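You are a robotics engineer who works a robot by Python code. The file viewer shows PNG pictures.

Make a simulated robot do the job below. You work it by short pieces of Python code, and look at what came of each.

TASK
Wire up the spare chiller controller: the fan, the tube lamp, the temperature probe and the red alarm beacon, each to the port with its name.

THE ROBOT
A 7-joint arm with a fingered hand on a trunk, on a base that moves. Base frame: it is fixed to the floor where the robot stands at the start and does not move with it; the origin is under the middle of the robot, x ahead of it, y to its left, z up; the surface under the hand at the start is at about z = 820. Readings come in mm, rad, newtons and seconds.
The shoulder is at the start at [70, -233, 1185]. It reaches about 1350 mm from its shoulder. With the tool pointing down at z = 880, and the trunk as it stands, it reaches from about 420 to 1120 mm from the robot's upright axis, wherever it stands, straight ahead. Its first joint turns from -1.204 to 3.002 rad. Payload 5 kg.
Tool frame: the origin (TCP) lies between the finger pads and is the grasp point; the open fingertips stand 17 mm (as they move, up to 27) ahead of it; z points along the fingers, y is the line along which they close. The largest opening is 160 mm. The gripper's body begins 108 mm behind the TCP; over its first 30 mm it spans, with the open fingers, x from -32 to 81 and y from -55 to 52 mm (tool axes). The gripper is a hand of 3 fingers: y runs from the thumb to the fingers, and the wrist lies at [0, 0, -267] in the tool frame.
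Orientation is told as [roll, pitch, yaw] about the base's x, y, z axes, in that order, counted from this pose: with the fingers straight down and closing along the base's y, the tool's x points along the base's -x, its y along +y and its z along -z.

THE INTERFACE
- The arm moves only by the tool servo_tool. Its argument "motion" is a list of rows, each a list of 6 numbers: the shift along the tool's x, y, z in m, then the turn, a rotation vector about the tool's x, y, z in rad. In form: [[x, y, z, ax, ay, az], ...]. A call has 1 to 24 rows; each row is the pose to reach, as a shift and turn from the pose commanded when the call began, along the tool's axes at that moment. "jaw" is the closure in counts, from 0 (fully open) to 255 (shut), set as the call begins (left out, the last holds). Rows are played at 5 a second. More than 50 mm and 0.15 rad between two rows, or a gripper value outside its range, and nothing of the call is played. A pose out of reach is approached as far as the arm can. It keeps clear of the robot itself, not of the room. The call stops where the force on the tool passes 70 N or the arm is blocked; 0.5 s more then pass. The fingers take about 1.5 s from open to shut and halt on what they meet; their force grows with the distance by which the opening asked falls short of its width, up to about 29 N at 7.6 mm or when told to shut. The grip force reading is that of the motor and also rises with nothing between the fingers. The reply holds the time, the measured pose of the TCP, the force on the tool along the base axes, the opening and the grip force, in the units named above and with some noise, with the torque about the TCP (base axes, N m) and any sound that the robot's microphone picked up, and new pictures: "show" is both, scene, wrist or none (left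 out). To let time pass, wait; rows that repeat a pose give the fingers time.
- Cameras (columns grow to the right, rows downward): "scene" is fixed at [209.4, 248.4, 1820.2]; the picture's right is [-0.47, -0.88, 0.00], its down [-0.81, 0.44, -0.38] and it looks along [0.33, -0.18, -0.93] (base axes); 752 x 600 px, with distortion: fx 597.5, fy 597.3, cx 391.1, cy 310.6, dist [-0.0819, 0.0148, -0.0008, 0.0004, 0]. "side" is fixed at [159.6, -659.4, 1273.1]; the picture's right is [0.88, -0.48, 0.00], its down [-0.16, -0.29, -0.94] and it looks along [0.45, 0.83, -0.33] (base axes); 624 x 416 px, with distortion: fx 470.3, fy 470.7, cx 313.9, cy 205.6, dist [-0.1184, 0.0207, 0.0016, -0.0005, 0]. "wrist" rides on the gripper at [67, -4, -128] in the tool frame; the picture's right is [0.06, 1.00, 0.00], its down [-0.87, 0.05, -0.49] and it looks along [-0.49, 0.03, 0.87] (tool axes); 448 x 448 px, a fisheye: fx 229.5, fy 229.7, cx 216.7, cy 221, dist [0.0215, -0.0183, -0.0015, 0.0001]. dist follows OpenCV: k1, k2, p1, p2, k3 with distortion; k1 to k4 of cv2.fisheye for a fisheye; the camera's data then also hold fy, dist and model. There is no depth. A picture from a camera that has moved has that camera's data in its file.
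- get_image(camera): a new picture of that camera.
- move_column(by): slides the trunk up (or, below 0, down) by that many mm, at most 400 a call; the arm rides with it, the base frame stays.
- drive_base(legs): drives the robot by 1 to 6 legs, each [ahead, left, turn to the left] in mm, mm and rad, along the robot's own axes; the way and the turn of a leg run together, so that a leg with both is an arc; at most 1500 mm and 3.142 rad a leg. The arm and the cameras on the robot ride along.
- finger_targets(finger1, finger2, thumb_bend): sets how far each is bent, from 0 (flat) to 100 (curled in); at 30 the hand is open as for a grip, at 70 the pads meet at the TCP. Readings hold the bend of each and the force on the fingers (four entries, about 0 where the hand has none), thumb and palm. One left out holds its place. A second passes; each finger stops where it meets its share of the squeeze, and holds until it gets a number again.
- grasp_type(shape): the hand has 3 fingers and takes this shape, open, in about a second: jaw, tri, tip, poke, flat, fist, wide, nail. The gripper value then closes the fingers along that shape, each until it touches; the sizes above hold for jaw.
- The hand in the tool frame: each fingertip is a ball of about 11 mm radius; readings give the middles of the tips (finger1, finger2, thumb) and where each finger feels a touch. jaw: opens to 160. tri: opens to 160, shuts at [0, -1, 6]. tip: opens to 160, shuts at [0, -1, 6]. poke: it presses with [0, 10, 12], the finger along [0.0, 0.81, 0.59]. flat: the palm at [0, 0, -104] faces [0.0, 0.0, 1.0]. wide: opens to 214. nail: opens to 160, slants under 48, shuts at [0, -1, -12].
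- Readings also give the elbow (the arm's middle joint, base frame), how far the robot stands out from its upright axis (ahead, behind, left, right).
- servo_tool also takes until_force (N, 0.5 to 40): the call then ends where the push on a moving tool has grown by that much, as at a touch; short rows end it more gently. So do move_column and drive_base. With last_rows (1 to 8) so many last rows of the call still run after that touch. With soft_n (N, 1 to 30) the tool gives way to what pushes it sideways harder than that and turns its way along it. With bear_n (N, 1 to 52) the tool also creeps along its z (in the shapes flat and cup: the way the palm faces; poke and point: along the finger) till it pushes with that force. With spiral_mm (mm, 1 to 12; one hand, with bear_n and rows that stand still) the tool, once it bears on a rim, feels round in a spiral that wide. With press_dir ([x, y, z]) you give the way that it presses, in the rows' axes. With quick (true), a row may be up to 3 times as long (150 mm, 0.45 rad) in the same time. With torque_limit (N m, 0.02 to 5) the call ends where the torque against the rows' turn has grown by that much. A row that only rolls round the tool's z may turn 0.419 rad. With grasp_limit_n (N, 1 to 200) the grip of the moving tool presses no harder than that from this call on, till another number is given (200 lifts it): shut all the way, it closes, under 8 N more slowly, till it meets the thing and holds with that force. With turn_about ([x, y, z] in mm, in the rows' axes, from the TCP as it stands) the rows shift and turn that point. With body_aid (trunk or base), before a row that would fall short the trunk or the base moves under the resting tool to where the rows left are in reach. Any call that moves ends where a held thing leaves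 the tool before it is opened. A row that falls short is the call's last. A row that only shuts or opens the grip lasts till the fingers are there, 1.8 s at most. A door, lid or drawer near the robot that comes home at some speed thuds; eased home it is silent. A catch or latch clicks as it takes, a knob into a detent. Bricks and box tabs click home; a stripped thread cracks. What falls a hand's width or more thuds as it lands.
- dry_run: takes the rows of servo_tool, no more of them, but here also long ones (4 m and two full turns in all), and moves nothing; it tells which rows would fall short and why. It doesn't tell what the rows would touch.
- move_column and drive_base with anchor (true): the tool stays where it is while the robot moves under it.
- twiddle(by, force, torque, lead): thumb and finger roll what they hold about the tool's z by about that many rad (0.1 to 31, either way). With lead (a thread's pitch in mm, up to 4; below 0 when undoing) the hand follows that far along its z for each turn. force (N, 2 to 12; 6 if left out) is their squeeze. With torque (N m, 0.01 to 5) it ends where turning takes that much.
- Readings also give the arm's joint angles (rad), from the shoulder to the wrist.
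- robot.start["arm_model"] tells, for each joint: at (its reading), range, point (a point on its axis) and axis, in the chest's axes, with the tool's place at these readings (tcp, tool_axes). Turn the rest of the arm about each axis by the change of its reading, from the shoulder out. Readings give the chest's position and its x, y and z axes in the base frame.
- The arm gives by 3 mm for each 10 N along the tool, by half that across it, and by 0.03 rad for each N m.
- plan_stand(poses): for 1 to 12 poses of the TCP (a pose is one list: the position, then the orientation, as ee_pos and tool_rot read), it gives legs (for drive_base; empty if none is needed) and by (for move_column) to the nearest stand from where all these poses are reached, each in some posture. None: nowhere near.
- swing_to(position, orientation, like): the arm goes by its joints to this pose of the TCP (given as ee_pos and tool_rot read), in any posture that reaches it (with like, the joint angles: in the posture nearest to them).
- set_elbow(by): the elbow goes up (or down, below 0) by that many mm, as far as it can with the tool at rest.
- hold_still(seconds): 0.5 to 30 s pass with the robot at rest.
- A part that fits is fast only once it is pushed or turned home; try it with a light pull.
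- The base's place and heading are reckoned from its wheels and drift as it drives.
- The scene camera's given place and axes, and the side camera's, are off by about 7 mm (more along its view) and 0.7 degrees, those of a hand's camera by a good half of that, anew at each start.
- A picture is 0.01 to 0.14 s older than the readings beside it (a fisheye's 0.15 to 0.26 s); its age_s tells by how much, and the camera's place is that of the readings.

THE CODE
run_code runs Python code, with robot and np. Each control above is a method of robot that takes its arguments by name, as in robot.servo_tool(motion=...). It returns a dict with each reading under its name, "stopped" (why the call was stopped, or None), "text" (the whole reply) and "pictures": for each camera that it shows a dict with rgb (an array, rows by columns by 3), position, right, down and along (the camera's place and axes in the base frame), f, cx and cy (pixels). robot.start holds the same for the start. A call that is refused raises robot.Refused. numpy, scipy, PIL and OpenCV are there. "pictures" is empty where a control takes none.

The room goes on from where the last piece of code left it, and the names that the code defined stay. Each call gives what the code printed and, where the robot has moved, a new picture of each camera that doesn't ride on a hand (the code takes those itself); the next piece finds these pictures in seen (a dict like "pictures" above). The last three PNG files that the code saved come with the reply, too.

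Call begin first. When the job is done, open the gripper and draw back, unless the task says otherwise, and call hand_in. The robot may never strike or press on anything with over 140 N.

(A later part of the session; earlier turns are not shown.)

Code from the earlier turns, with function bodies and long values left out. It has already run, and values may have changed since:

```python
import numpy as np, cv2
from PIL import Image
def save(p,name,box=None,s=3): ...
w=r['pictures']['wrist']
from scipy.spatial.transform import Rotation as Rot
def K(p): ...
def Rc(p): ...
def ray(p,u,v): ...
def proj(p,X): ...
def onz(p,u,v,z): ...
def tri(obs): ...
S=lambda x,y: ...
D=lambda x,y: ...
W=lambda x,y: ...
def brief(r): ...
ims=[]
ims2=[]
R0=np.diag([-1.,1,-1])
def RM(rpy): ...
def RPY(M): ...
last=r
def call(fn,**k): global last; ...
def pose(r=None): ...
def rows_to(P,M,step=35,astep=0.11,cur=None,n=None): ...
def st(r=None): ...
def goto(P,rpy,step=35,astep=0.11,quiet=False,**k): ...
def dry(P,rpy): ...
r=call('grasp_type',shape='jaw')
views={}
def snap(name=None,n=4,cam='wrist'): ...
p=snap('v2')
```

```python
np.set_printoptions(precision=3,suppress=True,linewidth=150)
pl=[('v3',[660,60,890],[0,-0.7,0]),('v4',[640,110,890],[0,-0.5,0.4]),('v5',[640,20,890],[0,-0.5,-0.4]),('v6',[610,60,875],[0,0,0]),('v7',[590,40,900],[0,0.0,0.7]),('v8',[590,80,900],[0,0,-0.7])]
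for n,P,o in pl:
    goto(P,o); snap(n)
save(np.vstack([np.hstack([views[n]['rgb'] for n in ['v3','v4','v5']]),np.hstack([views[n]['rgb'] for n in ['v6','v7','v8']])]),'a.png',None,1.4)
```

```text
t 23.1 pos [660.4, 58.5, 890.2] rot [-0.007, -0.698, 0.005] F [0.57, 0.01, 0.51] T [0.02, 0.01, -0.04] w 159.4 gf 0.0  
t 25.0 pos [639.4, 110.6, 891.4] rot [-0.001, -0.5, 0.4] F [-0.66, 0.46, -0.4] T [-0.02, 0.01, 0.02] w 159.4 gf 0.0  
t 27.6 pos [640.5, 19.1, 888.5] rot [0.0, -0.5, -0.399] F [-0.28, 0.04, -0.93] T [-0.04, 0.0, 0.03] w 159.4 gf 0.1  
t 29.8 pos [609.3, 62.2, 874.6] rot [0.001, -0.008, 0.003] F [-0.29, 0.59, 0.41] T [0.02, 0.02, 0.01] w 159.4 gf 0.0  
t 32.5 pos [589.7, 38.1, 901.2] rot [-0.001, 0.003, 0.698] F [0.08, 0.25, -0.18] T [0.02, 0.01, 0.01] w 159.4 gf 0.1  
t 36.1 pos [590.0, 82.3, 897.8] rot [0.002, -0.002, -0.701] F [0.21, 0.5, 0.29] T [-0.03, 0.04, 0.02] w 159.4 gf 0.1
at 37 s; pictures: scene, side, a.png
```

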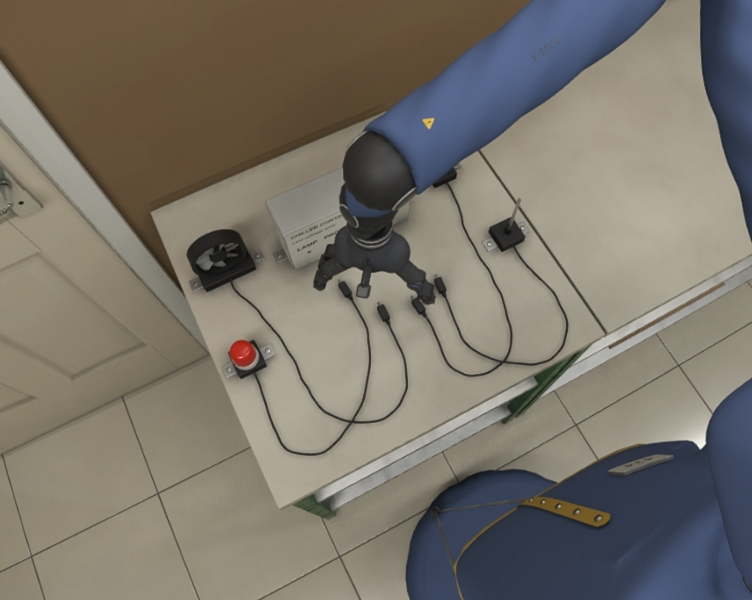

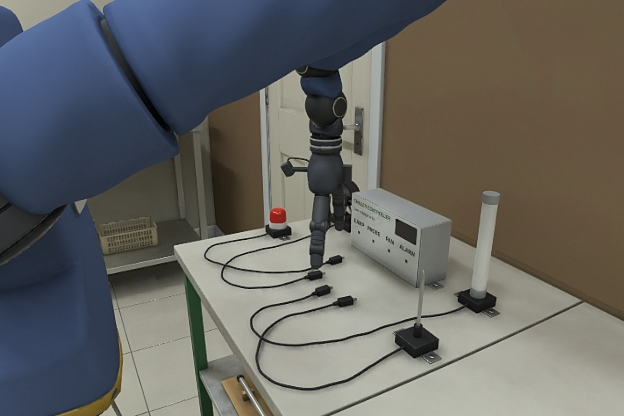

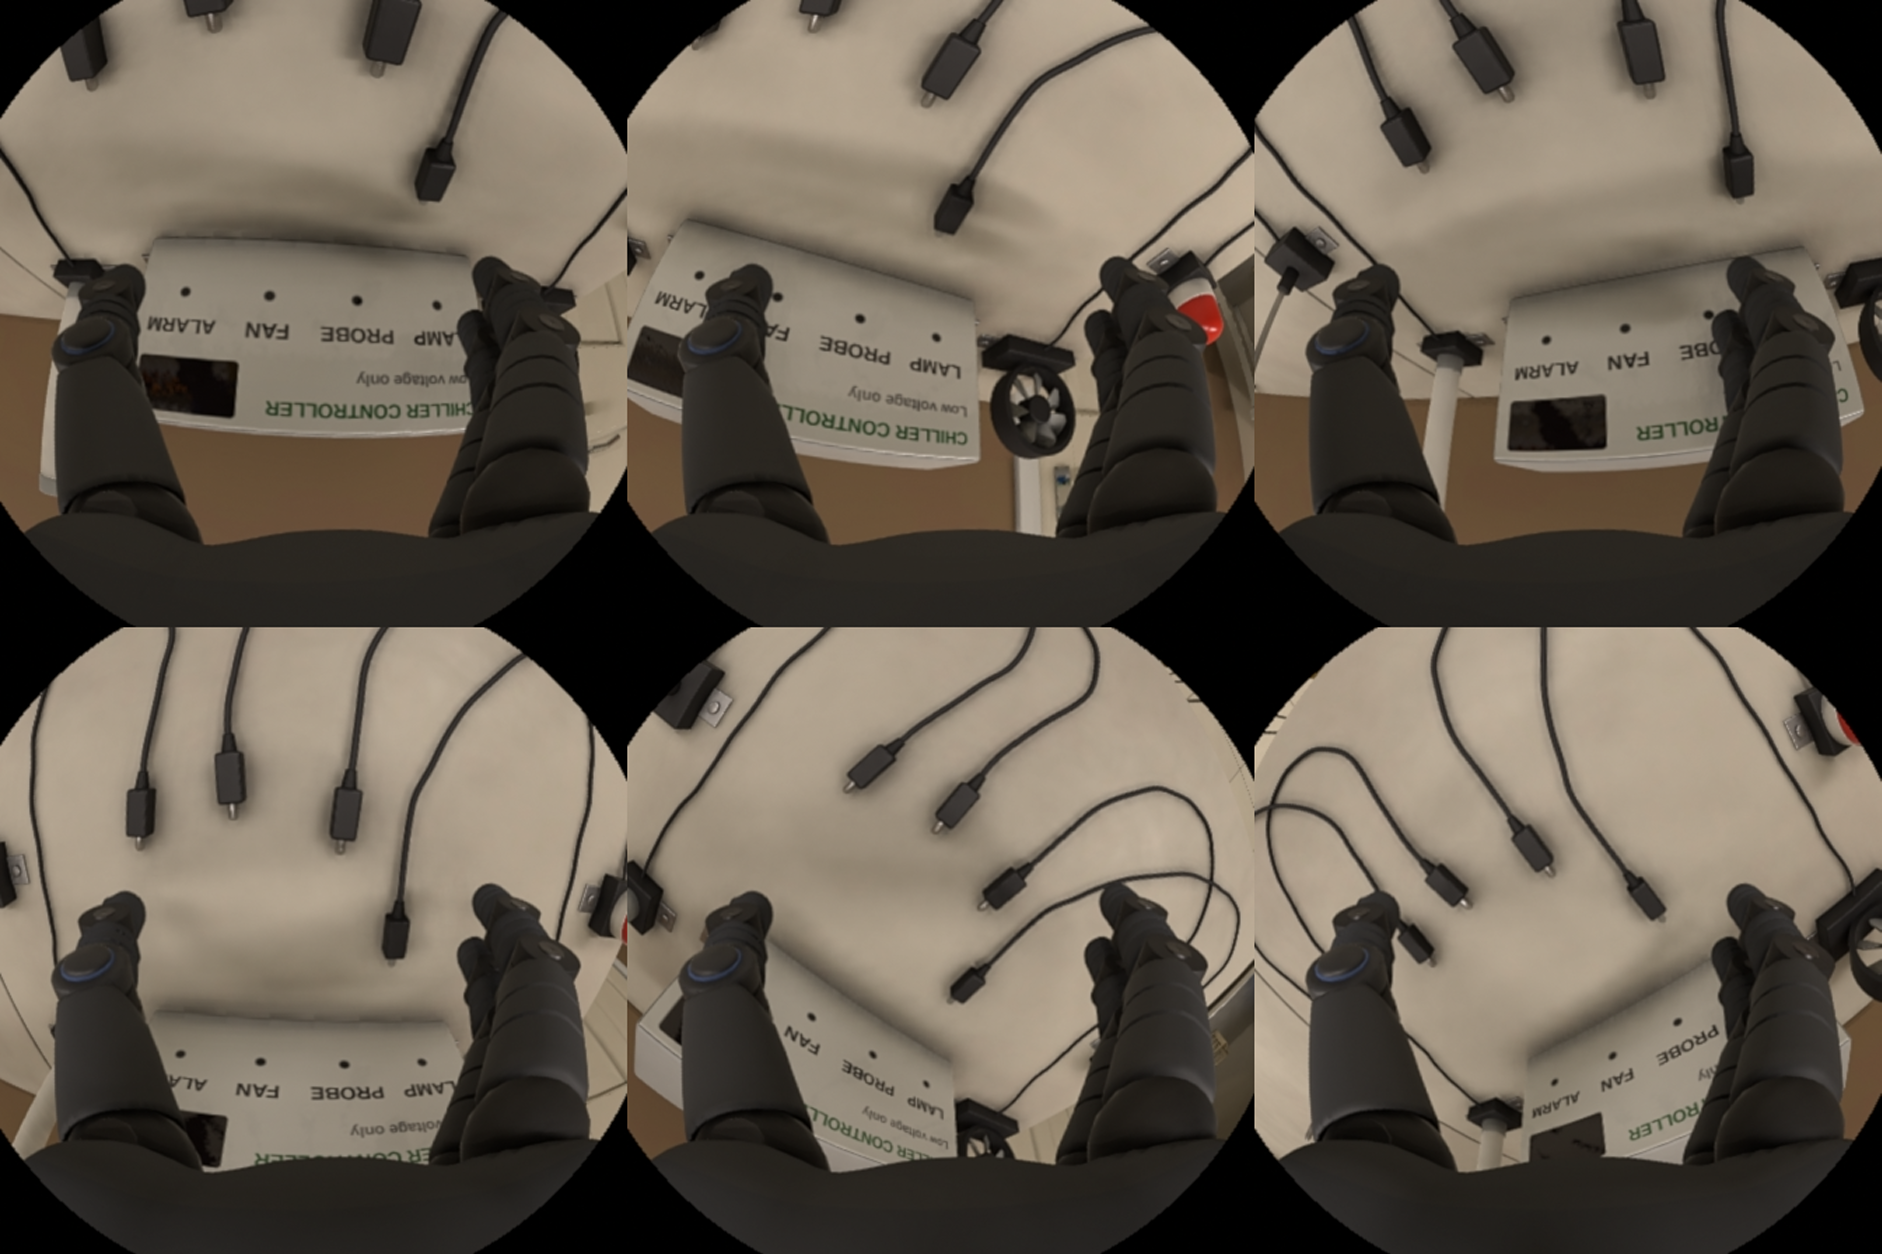

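```python
from scipy.optimize import least_squares
def blob(p,u,v,rad=6):
    g=p['rgb'].astype(float).mean(2)
    for _ in range(3):
        x0,y0=int(round(u)),int(round(v))
        sub=g[y0-rad:y0+rad+1,x0-rad:x0+rad+1]
        bg=np.percentile(sub,70); d=bg-sub; d=np.clip(d-0.3*d.max(),0,None)
        yy,xx=np.mgrid[y0-rad:y0+rad+1,x0-rad:x0+rad+1]
        u,v=(d*xx).sum()/d.sum(),(d*yy).sum()/d.sum()
    return np.array([u,v])
names=['ALARM','FAN','PROBE','LAMP']
g={'v1':[(388,582),(481,587),(577,591),(670,595)],'v2':[(344,620),(474,628),(609,634),(735,637)]}
obs=[]
for n in g:
    for k,q in zip(names,g[n]): obs.append((n,k,blob(views[n],(q[0]+.5)/2.5-.5,(q[1]+.5)/2.5-.5,4 if n=='v1' else 6)))
g2={'v3':[(185,291),(269,295),(357,300),(437,305)],'v4':[(699,274),None,(860,318),(936,337)],'v5':[(1546,340),(1625,328),None,None],'v6':[(180,1054),(260,1062),(344,1064),(422,1062)],'v7':[None,(811,1017),(872,1054),(926,1084)],'v8':[(1554,1082),(1612,1055),(1677,1022),None]}
for n in g2:
    for k,q in zip(names,g2[n]):
        if q: obs.append((n,k,blob(views[n],((q[0]+.5)/1.4-.5)%448,((q[1]+.5)/1.4-.5)%448,5)))
obs.append(('w0','LAMP',blob(w,147.5,178.5,3))); views['w0']=w
obs.pop()
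def corr(p,c):
    q=dict(p); M=Rc(p); q['position']=np.array(p['position'])+M@c[:3]; M2=M@Rot.from_rotvec(c[3:6]).as_matrix()
    q['right'],q['down'],q['along']=M2.T; return q
def res(x):
    c=x[:6]; P=dict(zip(names,x[6:].reshape(4,3)))
    o=[ (proj(corr(views[n],c),P[k])-uv)/0.3 for n,k,uv in obs]
    return np.r_[np.concatenate(o),c[:3]/3,c[3:]/0.006]
x0=np.r_[np.zeros(6),718,-21,870,718,34,870,718,91,870,718,146,870]
s=least_squares(res,x0,x_scale='jac'); print(s.x[:6],s.x[6:].reshape(4,3)); 
cov=np.linalg.inv(s.jac.T@s.jac); print(np.sqrt(np.diag(cov)))
for (n,k,uv),e in zip(obs,s.fun[:-6].reshape(-1,2)*.3): print(n,k,uv,e)
for n,p in views.items():
    if 'ee' in p:
        M=RM(p['rot']); print(n,M.T@(p['position']-p['ee']),M.T@p['along'],M.T@p['right'])
```

```text
[-0.983 -0.538  3.452 -0.004 -0.004 -0.003] [[718.453 -19.067 865.454]
 [717.024  37.346 865.719]
 [716.751  93.36  865.059]
 [715.948 148.952 865.037]]
[0.562 0.75  0.348 0.002 0.002 0.001 0.724 0.485 0.637 0.554 0.37  0.645 0.558 0.363 0.648 0.7   0.492 0.621]
v1 ALARM [154.843 232.487] [0.113 0.206]
v1 FAN [192.105 234.373] [ 0.298 -0.056]
v1 PROBE [230.259 236.084] [ 0.308 -0.048]
v1 LAMP [267.467 237.561] [-0.015 -0.167]
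v2 ALARM [137.183 247.54 ] [0.248 0.723]
v2 FAN [189.176 250.881] [0.225 0.695]
v2 PROBE [243.066 253.158] [0.184 0.595]
v2 LAMP [293.687 254.356] [-0.118  0.661]
v3 ALARM [132.098 207.974] [-0.235 -0.337]
v3 FAN [192.139 210.871] [-0.345 -0.069]
v3 PROBE [254.803 214.316] [-0.427 -0.264]
v3 LAMP [311.657 217.744] [-0.342  0.038]
v4 ALARM [ 51.179 196.268] [-0.2    0.475]
v4 PROBE [165.94  227.221] [0.386 0.165]
v4 LAMP [220.39  240.705] [0.39  0.136]
v5 ALARM [208.13  242.512] [ 0.38  -0.995]
v5 FAN [264.358 234.115] [ 0.513 -0.682]
v6 ALARM [128.462 304.461] [ 0.071 -0.134]
v6 FAN [185.719 310.006] [ 0.429 -0.259]
v6 PROBE [245.546 311.995] [ 0.704 -0.428]
v6 LAMP [300.931 310.341] [ 0.657 -0.34 ]
v7 FAN [131.326 277.999] [-0.495 -0.017]
v7 PROBE [175.002 304.979] [-0.479 -0.409]
v7 LAMP [213.168 325.897] [-0.583 -0.678]
v8 ALARM [213.974 324.567] [-0.689  0.354]
v8 FAN [255.344 305.725] [-0.696  0.499]
v8 PROBE [301.784 281.61 ] [-0.407  0.475]
v1 [  67.725   -2.639 -128.135] [-0.49   0.031  0.871] [0.063 0.998 0.001]
v2 [  68.398   -4.427 -127.944] [-0.49   0.03   0.871] [0.062 0.998 0.001]
v3 [  67.438   -3.687 -128.725] [-0.491  0.033  0.871] [ 0.063  0.998 -0.002]
v4 [  67.768   -4.062 -126.649] [-0.491  0.028  0.87 ] [0.062 0.998 0.002]
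v5 [  66.836   -2.858 -128.698] [-0.492  0.029  0.87 ] [0.062 0.998 0.002]
v6 [  65.886   -5.505 -127.737] [-0.49   0.029  0.871] [0.061 0.998 0.002]
v7 [  66.628   -3.875 -126.701] [-0.493  0.03   0.87 ] [0.064 0.998 0.002]
v8 [  66.379   -3.474 -127.99 ] [-0.49   0.029  0.871] [0.063 0.998 0.003]
at 37 s; pictures: none, as the robot has not moved
```

```python
cam_t=np.mean([RM(p['rot']).T@(p['position']-p['ee']) for p in views.values() if 'ee' in p],0)
cam_R=Rot.from_matrix([RM(p['rot']).T@Rc(p) for p in views.values() if 'ee' in p]).mean().as_matrix()
print(cam_t)
def from_ee(p):
    q=dict(p); M=RM(p['rot']); q['position']=p['ee']+M@cam_t; q['right'],q['down'],q['along']=(M@cam_R).T; return q
def res2(x):
    c=x[:6]; P=dict(zip(names,x[6:].reshape(4,3)))
    o=[ (proj(corr(from_ee(views[n]),c),P[k])-uv)/0.3 for n,k,uv in obs]
    return np.r_[np.concatenate(o),c[:3]/3,c[3:]/0.006]
s2=least_squares(res2,x0,x_scale='jac'); print(s2.x[:6],s2.x[6:].reshape(4,3),s.cost,s2.cost)
for i in range(5):
    r=call('hold_still',seconds=0.5); q=robot.get_image(camera='wrist')['pictures']['wrist']; print(r['ee_pos'],r['tool_rot'],q['position'],q['along'],r['joint angles'])
def bright(im,g=0.6): return (255*(im/255.)**g).astype(np.uint8)
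save(bright(views['v2']['rgb']),'a.png',(70,10,310,200),6)
save(bright(views['v4']['rgb']),'b.png',(170,0,300,180),6)
save(bright(views['v6']['rgb']),'c.png',(70,50,310,250),6)
```

```text
[  67.132   -3.816 -127.822]
[-5.278  0.36   1.347 -0.001  0.01   0.011] [[717.273 -20.387 865.776]
 [717.953  35.528 865.61 ]
 [718.266  92.229 865.64 ]
 [718.752 149.329 865.672]] 56.96982392060819 35.47277120962293
[590.1, 82.2, 898.0] [0.006, -0.001, -0.7] [ 536.5  121.7 1025.8] [ 0.398 -0.29  -0.871] [2.039, 0.209, -1.941, 2.061, -1.126, 0.276, 2.529]
[590.1, 82.2, 898.0] [0.006, -0.001, -0.7] [ 536.5  121.7 1025.8] [ 0.398 -0.29  -0.871] [2.039, 0.209, -1.941, 2.061, -1.126, 0.276, 2.529]
[590.1, 82.2, 897.9] [0.006, -0.001, -0.7] [ 536.5  121.7 1025.8] [ 0.398 -0.29  -0.871] [2.039, 0.209, -1.941, 2.061, -1.126, 0.276, 2.529]
[590.1, 82.2, 897.9] [0.006, -0.001, -0.7] [ 536.5  121.7 1025.8] [ 0.397 -0.29  -0.871] [2.039, 0.209, -1.941, 2.061, -1.126, 0.276, 2.529]
[590.1, 82.2, 897.9] [0.006, -0.001, -0.7] [ 536.5  121.7 1025.8] [ 0.397 -0.29  -0.871] [2.039, 0.209, -1.941, 2.061, -1.126, 0.276, 2.529]
at 39 s; pictures: scene, side, a.png, b.png, c.png
```

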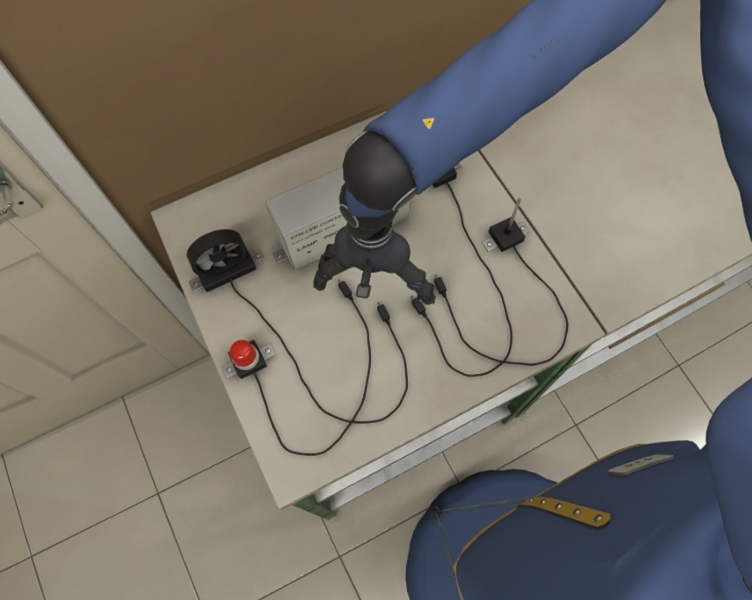

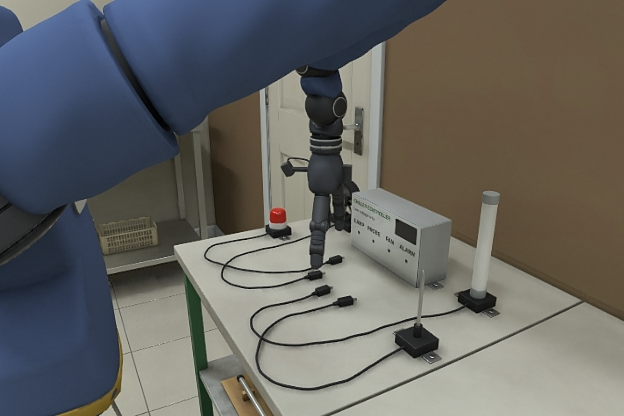

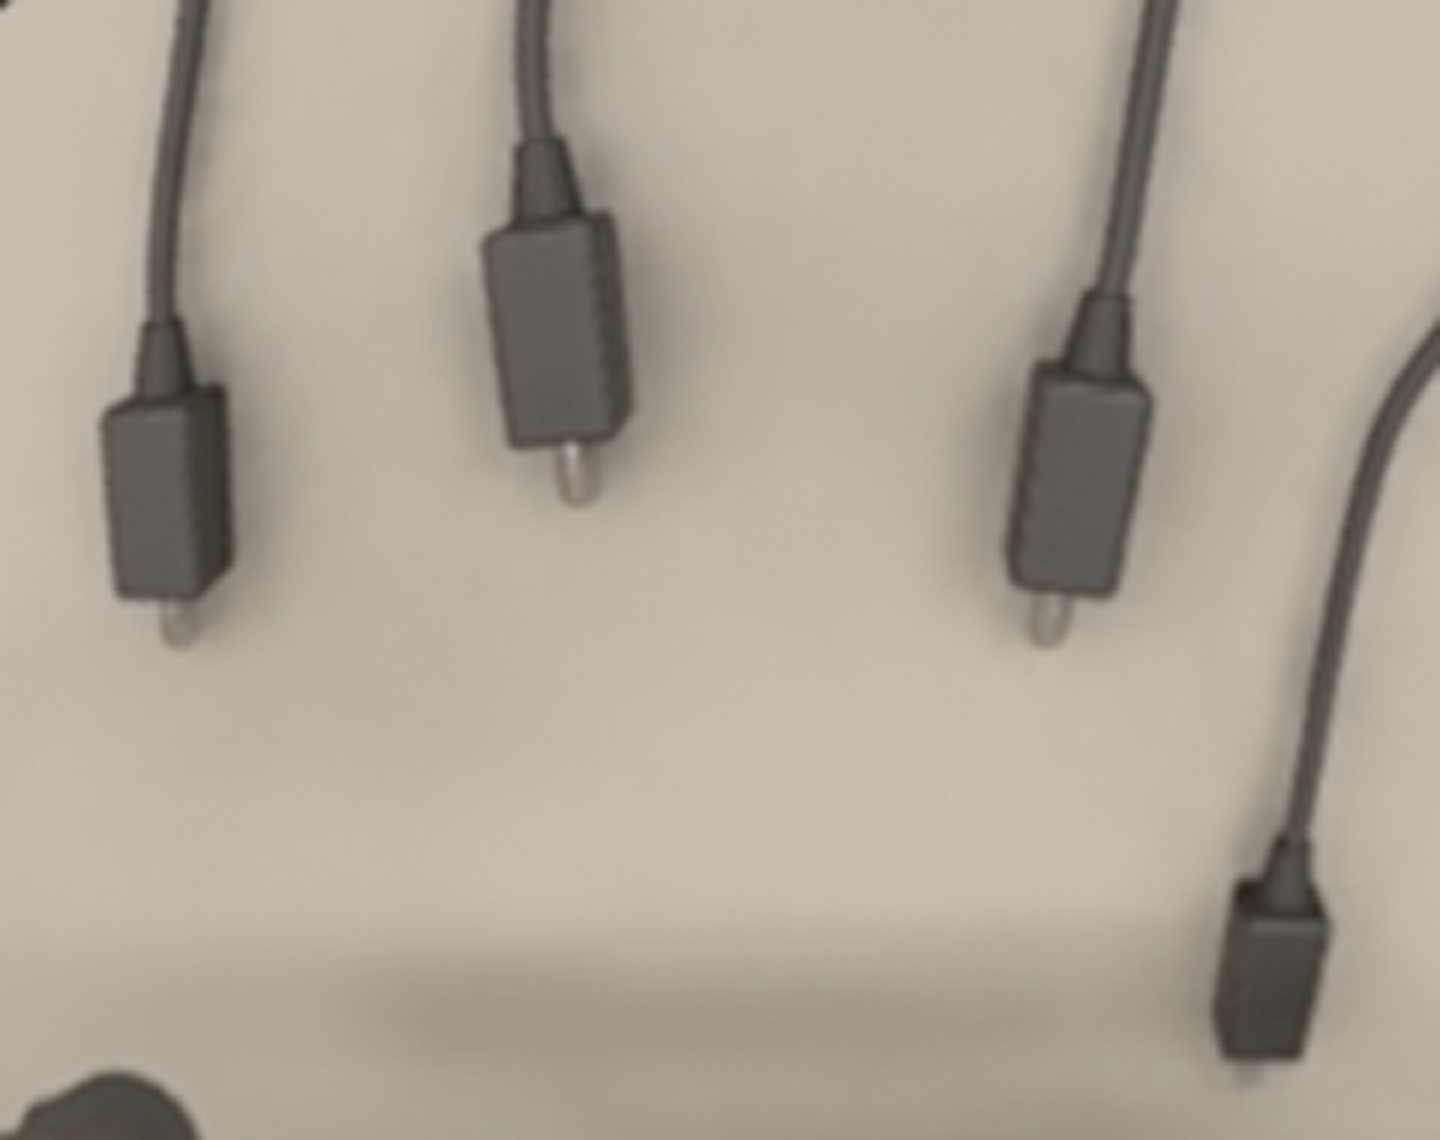

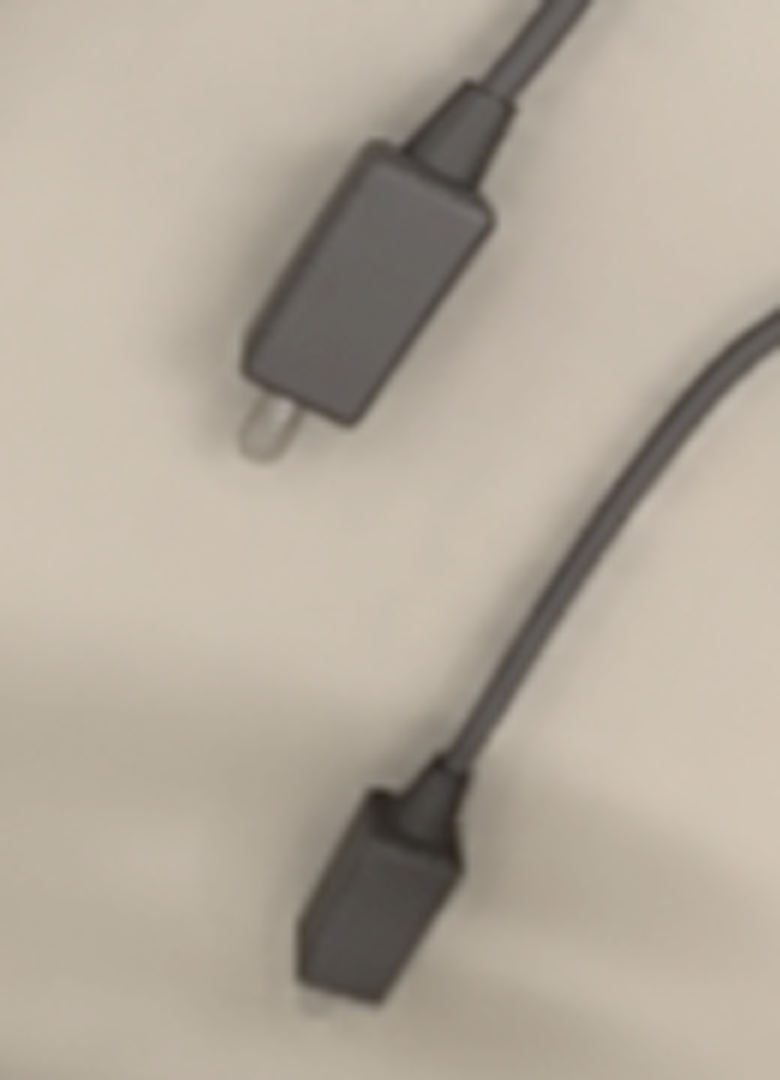

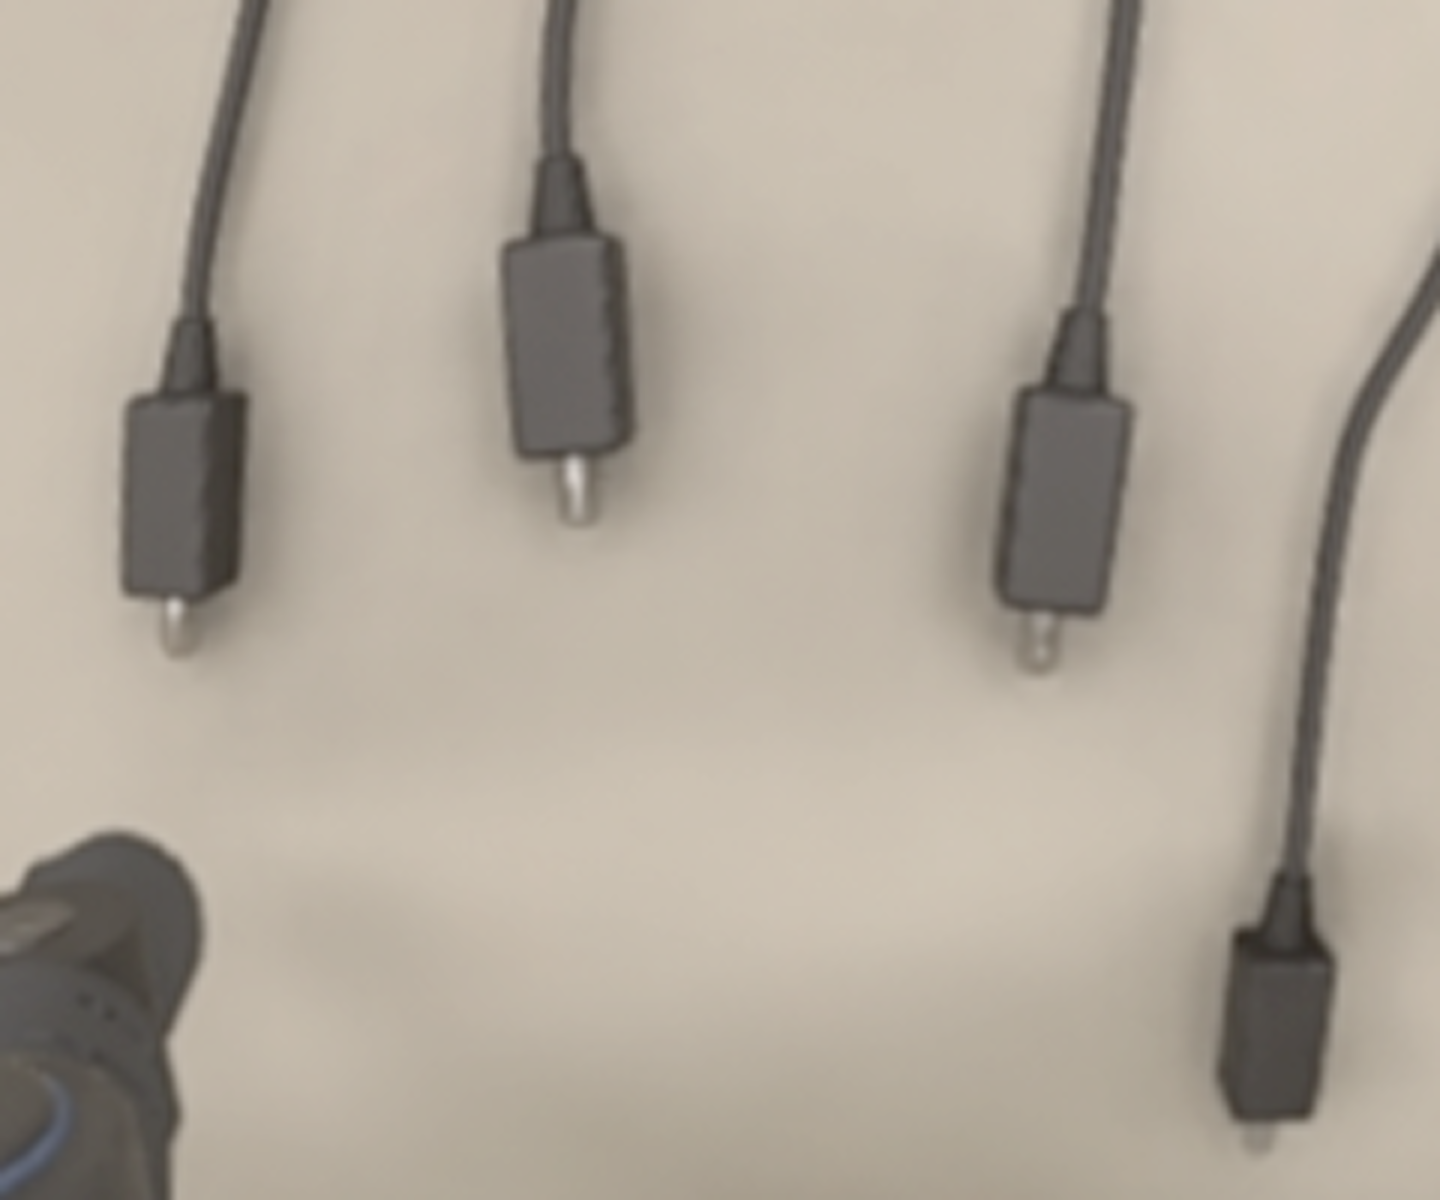

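```python
from scipy.spatial import ConvexHull
from scipy.ndimage import map_coordinates
CC=s2.x[:6].copy()
def cal(p): return corr(from_ee(p),CC)
def boxpts(c,M,dims,r=1.2):
    o=[]
    for sx in(-1,1):
        for sy in(-1,1):
            for sz in(-1,1):
                b=np.array([sx,sy,sz])*(np.array(dims)/2-r)
                for d in [(1,0,0),(0,1,0),(0,0,1),(.707,.707,0),(.707,0,.707),(0,.707,.707),(.577,.577,.577)]:
                    o.append(b+r*np.array(d)*[sx,sy,sz])
    return np.array(o)@M.T+c
def conepts(c,M,x0,x1,r0,r1):
    a=np.linspace(0,2*np.pi,16,endpoint=False)
    return np.r_[np.stack([0*a+x0,r0*np.cos(a),r0*np.sin(a)],1),np.stack([0*a+x1,r1*np.cos(a),r1*np.sin(a)],1)]@M.T+c
def sdf(uv,q):
    h=ConvexHull(uv); return (q@h.equations[:,:2].T+h.equations[:,2]).max(1)
def contour(p,box,thr=None):
    g=p['rgb'].astype(np.float32).mean(2)[box[1]:box[3],box[0]:box[2]]
    G=cv2.resize(g,None,fx=6,fy=6,interpolation=cv2.INTER_CUBIC)
    lo=np.percentile(g,8); hi=np.percentile(g,60)
    m=(G<(thr or (lo+hi)/2)).astype(np.uint8)
    cs,_=cv2.findContours(m,cv2.RETR_LIST,cv2.CHAIN_APPROX_NONE)
    q=np.concatenate([c[:,0] for c in cs]).astype(float)
    q=q[(q[:,0]>1)&(q[:,1]>1)&(q[:,0]<G.shape[1]-2)&(q[:,1]<G.shape[0]-2)]
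    return ((q+.5)/6-.5+box[:2])[::4]
Rz=lambda a:Rot.from_euler('z',a).as_matrix()
plug={'A':[638,119,0.03],'B':[567,79,-0.05],'C':[550,18,0.05],'D':[566,-36,-0.08]}
use={'v2':'ABCD','v3':'A','v4':'AB','v5':'ABCD','v6':'ABCD','v7':'ABCD','v8':'ABC'}
x=np.r_[828,28,14,14,np.concatenate([plug[k] for k in 'ABCD']),np.zeros(2*len(use))]
cv={n:cal(views[n]) for n in use}
def mod(x,n,k):
    i='ABCD'.index(k); px,py,ya=x[4+3*i:7+3*i]; j=list(use).index(n); off=x[16+2*j:18+2*j]
    c=np.array([px,py,x[0]]);M=Rz(ya)
    return proj(cv[n],boxpts(c,M,x[1:4]))+off, proj(cv[n],conepts(c,M,-x[1]/2,-x[1]/2-25,5.5,5))+off, proj(cv[n],conepts(c,M,x[1]/2,x[1]/2+12,3.5,3.5))+off
for it,gate in enumerate([6,3,2,1.5]):
    data=[]
    for n in use:
        for k in use[n]:
            b,cn,pn=mod(x,n,k); box=np.r_[np.maximum(b.min(0)-10,0),b.max(0)+10].astype(int)
            q=contour(views[n],box); d=sdf(b,q)
            q=q[(abs(d)<gate)&(sdf(cn,q)>0)&(sdf(pn,q)>0)]; data.append((n,k,q))
    f=lambda x:np.r_[np.concatenate([sdf(mod(x,n,k)[0],q) for n,k,q in data if len(q)]),x[16:]*3]
    s3=least_squares(f,x,loss='soft_l1',f_scale=0.4,diff_step=None,x_scale='jac',max_nfev=25); x=s3.x
print(x[:4],x[4:16].reshape(4,3),x[16:],np.std(s3.fun))
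xp=x.copy()
def draw(im,uv,s,box,col):
    h=ConvexHull(uv); cv2.polylines(im,[(((uv[h.vertices]-box[:2])+.5)*s-.5).round().astype(np.int32)],True,col,1,cv2.LINE_AA)
box=np.array([70,50,310,250]); im=cv2.resize(bright(views['v6']['rgb'])[50:250,70:310],None,fx=6,fy=6,interpolation=cv2.INTER_CUBIC)
for k in 'ABCD':
    i='ABCD'.index(k); px,py,ya=x[4+3*i:7+3*i];c=np.array([px,py,x[0]]);M=Rz(ya);off=x[16+8:18+8]
    draw(im,mod(x,'v6',k)[0],6,box,(255,0,0))
    draw(im,proj(cv['v6'],conepts(c,M,-x[1]/2,-x[1]/2-10,4,2.8))+off,6,box,(0,255,0))
    draw(im,proj(cv['v6'],conepts(c,M,x[1]/2,x[1]/2+10,2.75,2.75))+off,6,box,(0,0,255))
Image.fromarray(im).save('a.png')
```

```text
[828.008  27.515  14.036  12.914] [[637.035 115.806   0.078]
 [564.49   75.653  -0.041]
 [547.561  14.703   0.078]
 [564.367 -38.942  -0.122]] [ 3.268  0.959  2.332  0.025  2.184  1.627  1.584 -0.321  3.791  1.176  1.097  1.868  3.061 -2.012] 0.5856678693895133
at 39 s; pictures: a.png
```

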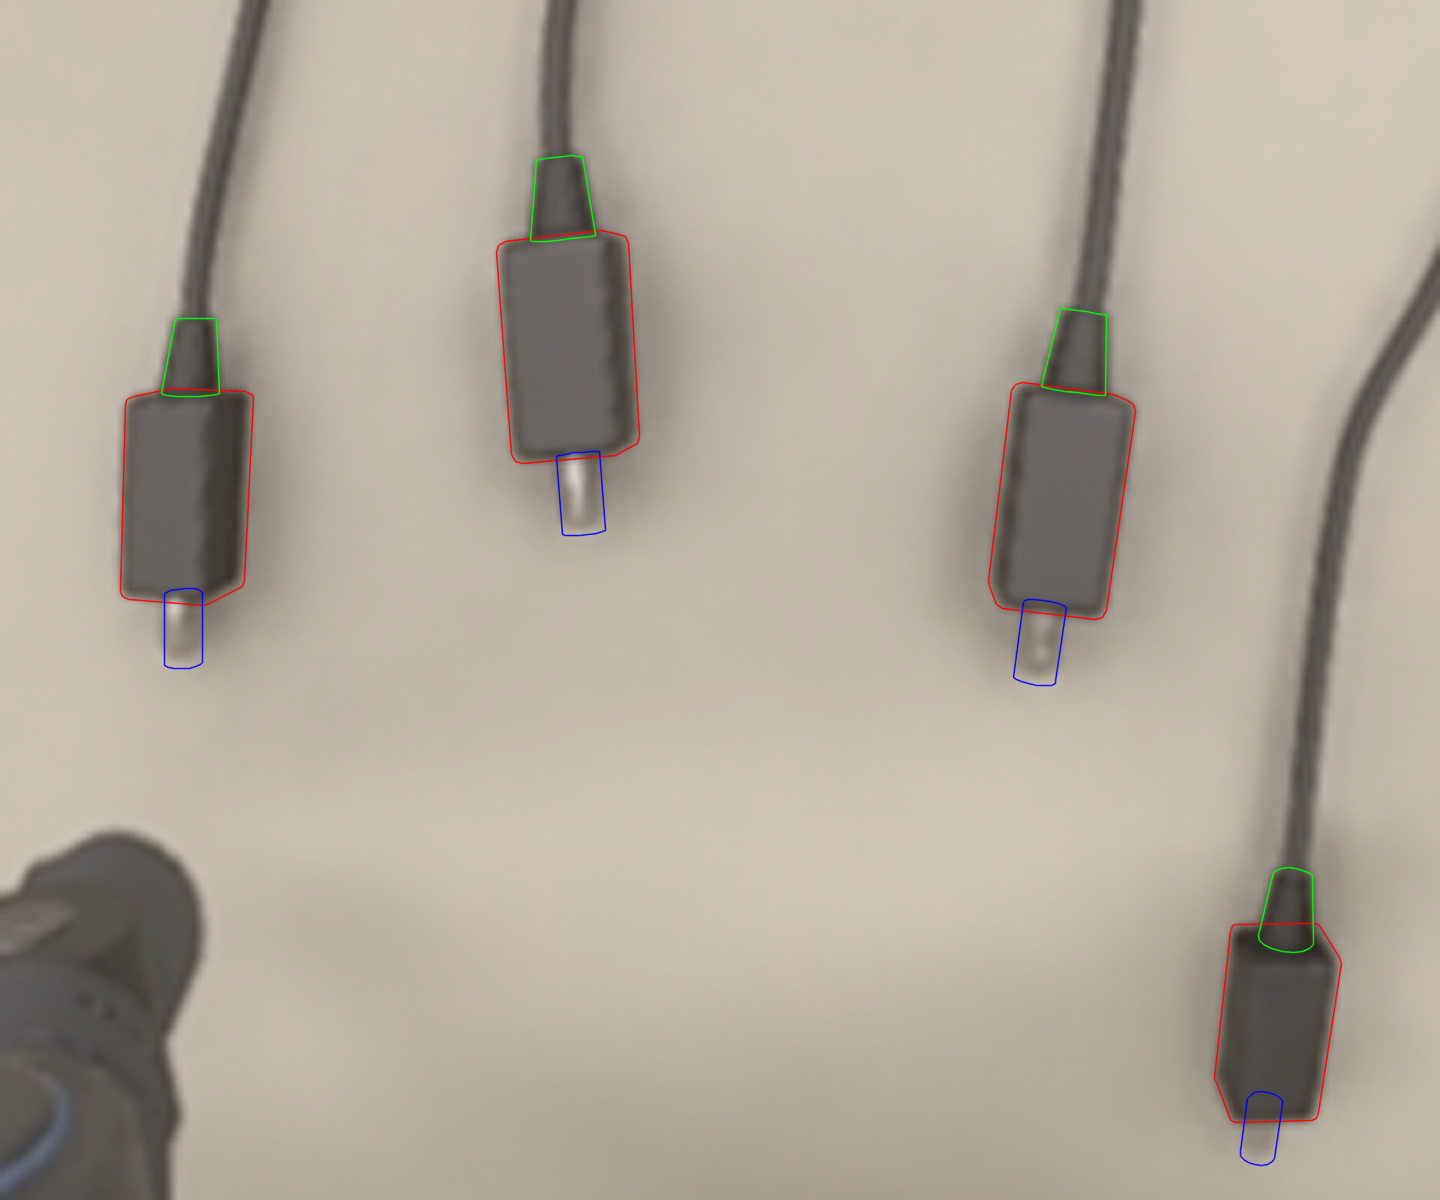

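```python
goto([560,40,950],[0,0,0])
ims=[];ims2=[]
for f1,f2,tb in [(0,60,60),(15,64,64),(100,66,66),(85,68,68),(45,62,62)]:
    r=call('finger_targets',finger1=f1,finger2=f2,thumb_bend=tb); r=call('hold_still',seconds=0.8)
    print((f1,f2,tb),r['bend'],r['fingertips'],r['grip_width'],r['finger forces'],r['shape'])
    ims.append(robot.get_image(camera='wrist')['pictures']['wrist']['rgb'])
    ims2.append(robot.get_image(camera='side')['pictures']['side']['rgb'][110:260,240:370])
print(r['text'])
save(bright(np.hstack(ims[:4]),.8),'a.png',None,1.1); save(bright(np.hstack(ims2[:4]),.8),'b.png',None,3.6)
```

```text
t 41.0 pos [561.3, 39.4, 951.4] rot [-0.001, 0.001, 0.003] F [-0.01, -0.26, 0.6] T [-0.02, -0.01, -0.01] w 159.4 gf 0.1  
(0, 60, 60) [0.0, 60.0, 41.0] [[15.1, 126.6, -15.4], [-14.9, 30.8, 5.9], [-0.7, -42.0, 8.1]] 156.2 [0.0, 0.0, 0.1, 0.0, 0.1, 0.0] fingers
(15, 64, 64) [15.0, 64.0, 64.0] [[14.4, 109.2, -3.7], [-14.5, 23.0, 5.5], [0.2, -24.9, 4.8]] 119.3 [0.0, 0.0, 0.0, 0.0, 0.0, 0.0] fingers
(100, 66, 66) [75.0, 66.0, 66.0] [[16.0, -1.3, 0.4], [-14.7, 19.4, 5.9], [0.1, -19.8, 4.8]] 9.1 [0.1, 0.0, 0.1, 0.0, 0.0, 0.0] fingers
(85, 68, 68) [82.0, 68.0, 68.0] [[15.4, -10.6, -15.7], [-14.7, 15.2, 6.0], [0.3, -17.6, 5.2]] 11.6 [0.0, 0.0, 0.0, 0.1, 0.1, 0.0] fingers
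(45, 62, 62) [45.0, 62.0, 62.0] [[14.2, 59.8, 5.5], [-15.1, 26.5, 6.2], [0.5, -28.2, 4.2]] 74.0 [0.0, 0.0, 0.0, 0.0, 0.0, 0.0] fingers
time_s: 51.0
ee_pos: [561.1, 39.5, 951.2]
tool_rot: [-0.002, 0.001, 0.001]
wrist_force: [0.4, -0.3, 0.8]
mean force: [-0.06, -0.18, -0.14]
torque: [0.0, -0.01, 0.0]
grip_width: 74.0
gripper_force: 0.0
shape: fingers
bend: [45.0, 62.0, 62.0]
finger forces: [0.0, 0.0, 0.0, 0.0, 0.0, 0.0]
fingertips: [[14.2, 59.8, 5.5], [-15.1, 26.5, 6.2], [0.5, -28.2, 4.2]]
joint angles: [2.162, 0.284, -1.948, 2.169, -1.094, 0.36, 1.862]
elbow: [531.4, -355.9, 1478.6]
trunk travel left (down, up): [-575.0, 365.0]
robot x, y, heading: [-0.4, -0.7, -0.002]
stands out: [630.0, 280.0, 280.0, 451.0]
chest position: [4.9, -1.7, 1183.4]
chest axes: [[1.0, 0.0, -0.0042], [0.0, 1.0, 0.0022], [0.0042, -0.0022, 1.0]]
at 51 s; pictures: scene, side, a.png, b.png
```

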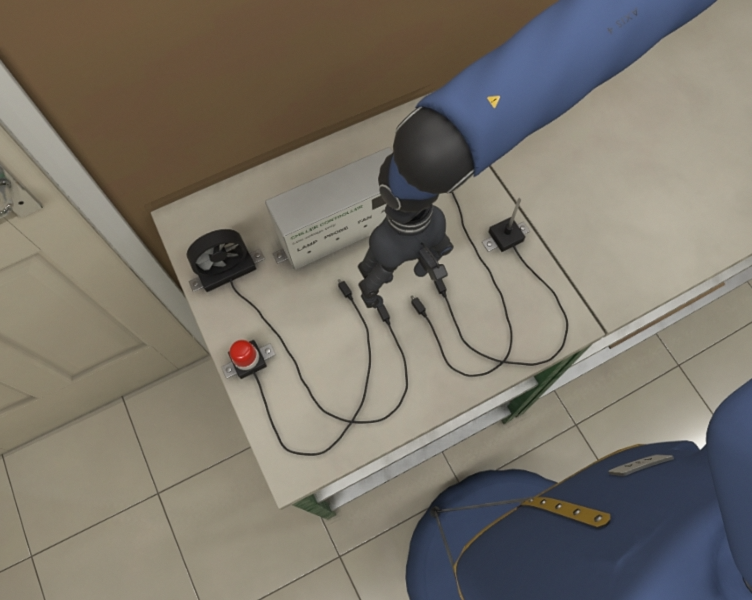

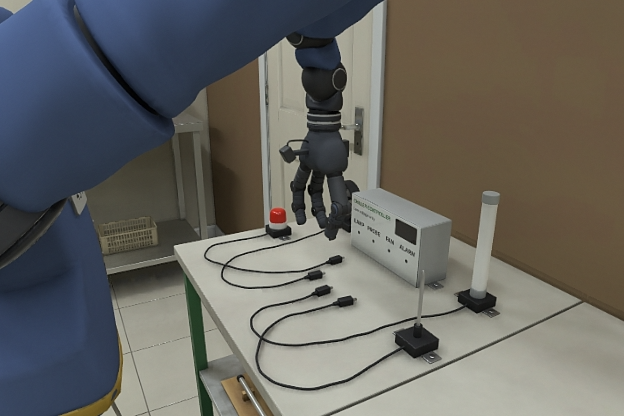

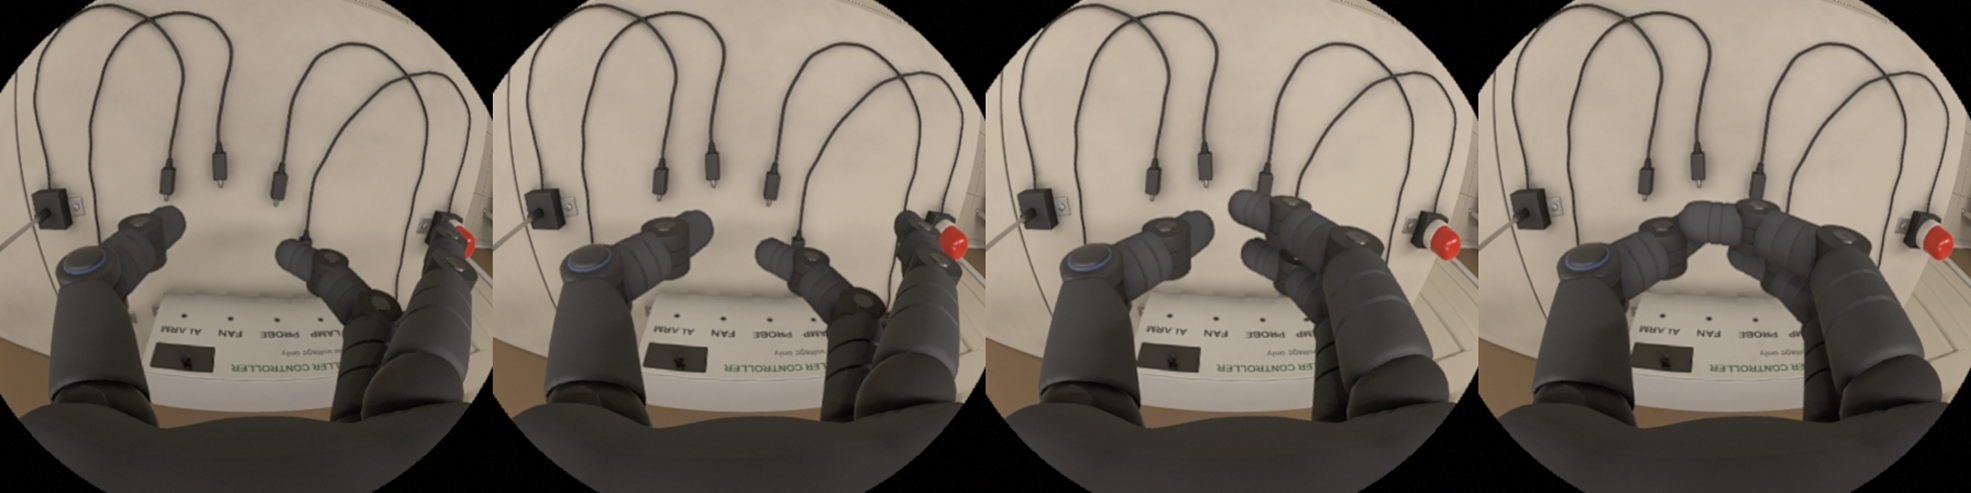

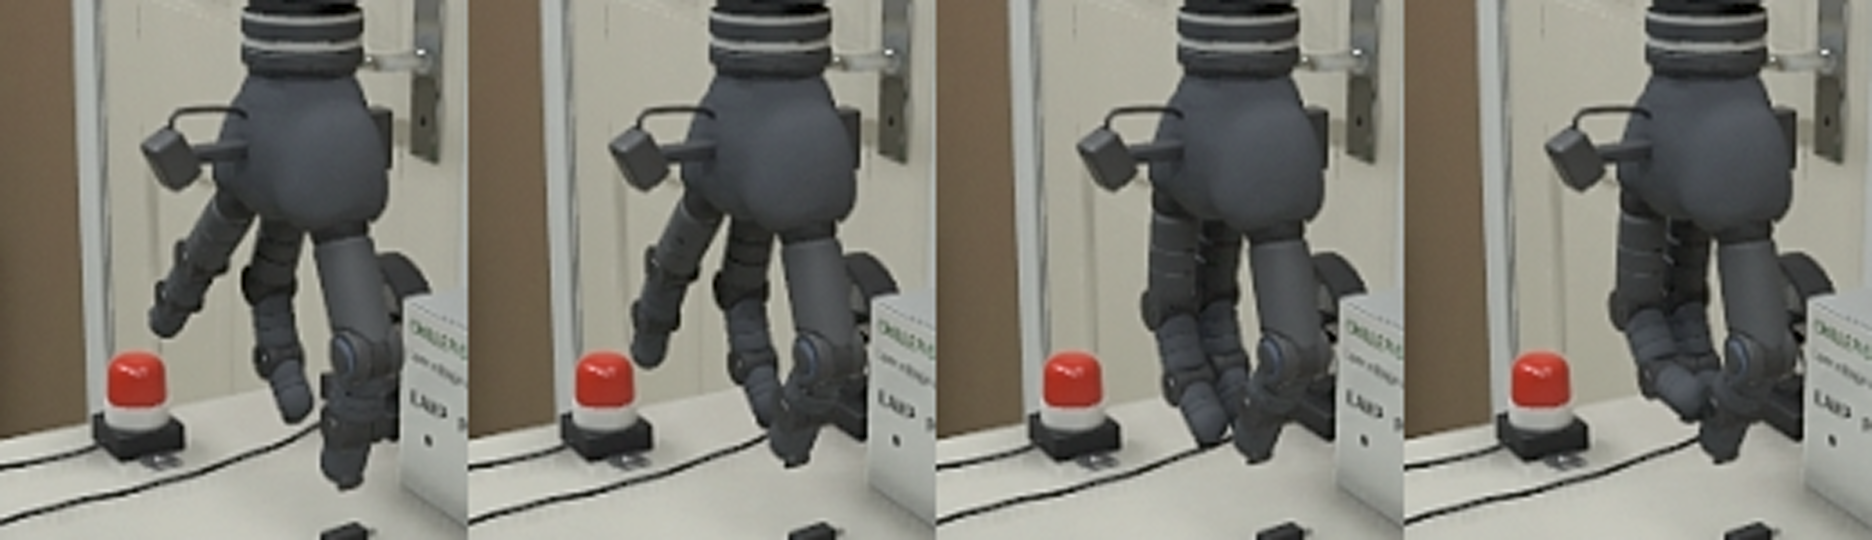

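```python
r=call('finger_targets',finger1=0); r=call('hold_still',seconds=1); print(r['bend'],r['fingertips'])
r=call('finger_targets',finger2=67,thumb_bend=68); r=call('hold_still',seconds=1); print(r['bend'],r['fingertips'])
p=snap('h1'); ps=snap(None,cam='side')
pc=cal(p); P,M=pose()
im=cv2.resize(bright(p['rgb'],.6),None,fx=3,fy=3,interpolation=cv2.INTER_CUBIC)
def sph(c,r):
    u=np.random.RandomState(0).randn(400,3); u/=np.linalg.norm(u,axis=1)[:,None]; return c+r*u
for t in p['tips']:
    draw(im,proj(pc,sph(P+M@t,11)),3,np.zeros(4),(255,0,0))
    draw(im,proj(p,sph(P+M@t,11)),3,np.zeros(4),(0,255,0))
Image.fromarray(im).save('a.png')
goto([540,40,950],[0,0,1.05])
ps=snap(None,cam='side'); P,M=pose()
box=np.array([230,110,390,260]); im=cv2.resize(bright(ps['rgb'],.7)[box[1]:box[3],box[0]:box[2]],None,fx=8,fy=8,interpolation=cv2.INTER_CUBIC)
for t in ps['tips']: draw(im,proj(ps,sph(P+M@t,11)),8,box,(255,0,0))
Image.fromarray(im).save('b.png')
```

```text
[5.0, 62.0, 62.0] [[15.0, 120.6, -12.2], [-15.1, 26.5, 6.2], [0.5, -28.2, 4.2]]
[0.0, 67.0, 68.0] [[15.6, 126.0, -15.6], [-15.0, 16.9, 5.4], [0.0, -15.6, 5.3]]
t 58.6 pos [539.1, 39.7, 951.2] rot [0.009, 0.002, 1.056] F [-0.09, 0.0, 0.03] T [0.02, -0.01, 0.03] w 129.7 gf 0.0
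at 59 s; pictures: scene, side, a.png, b.png
```

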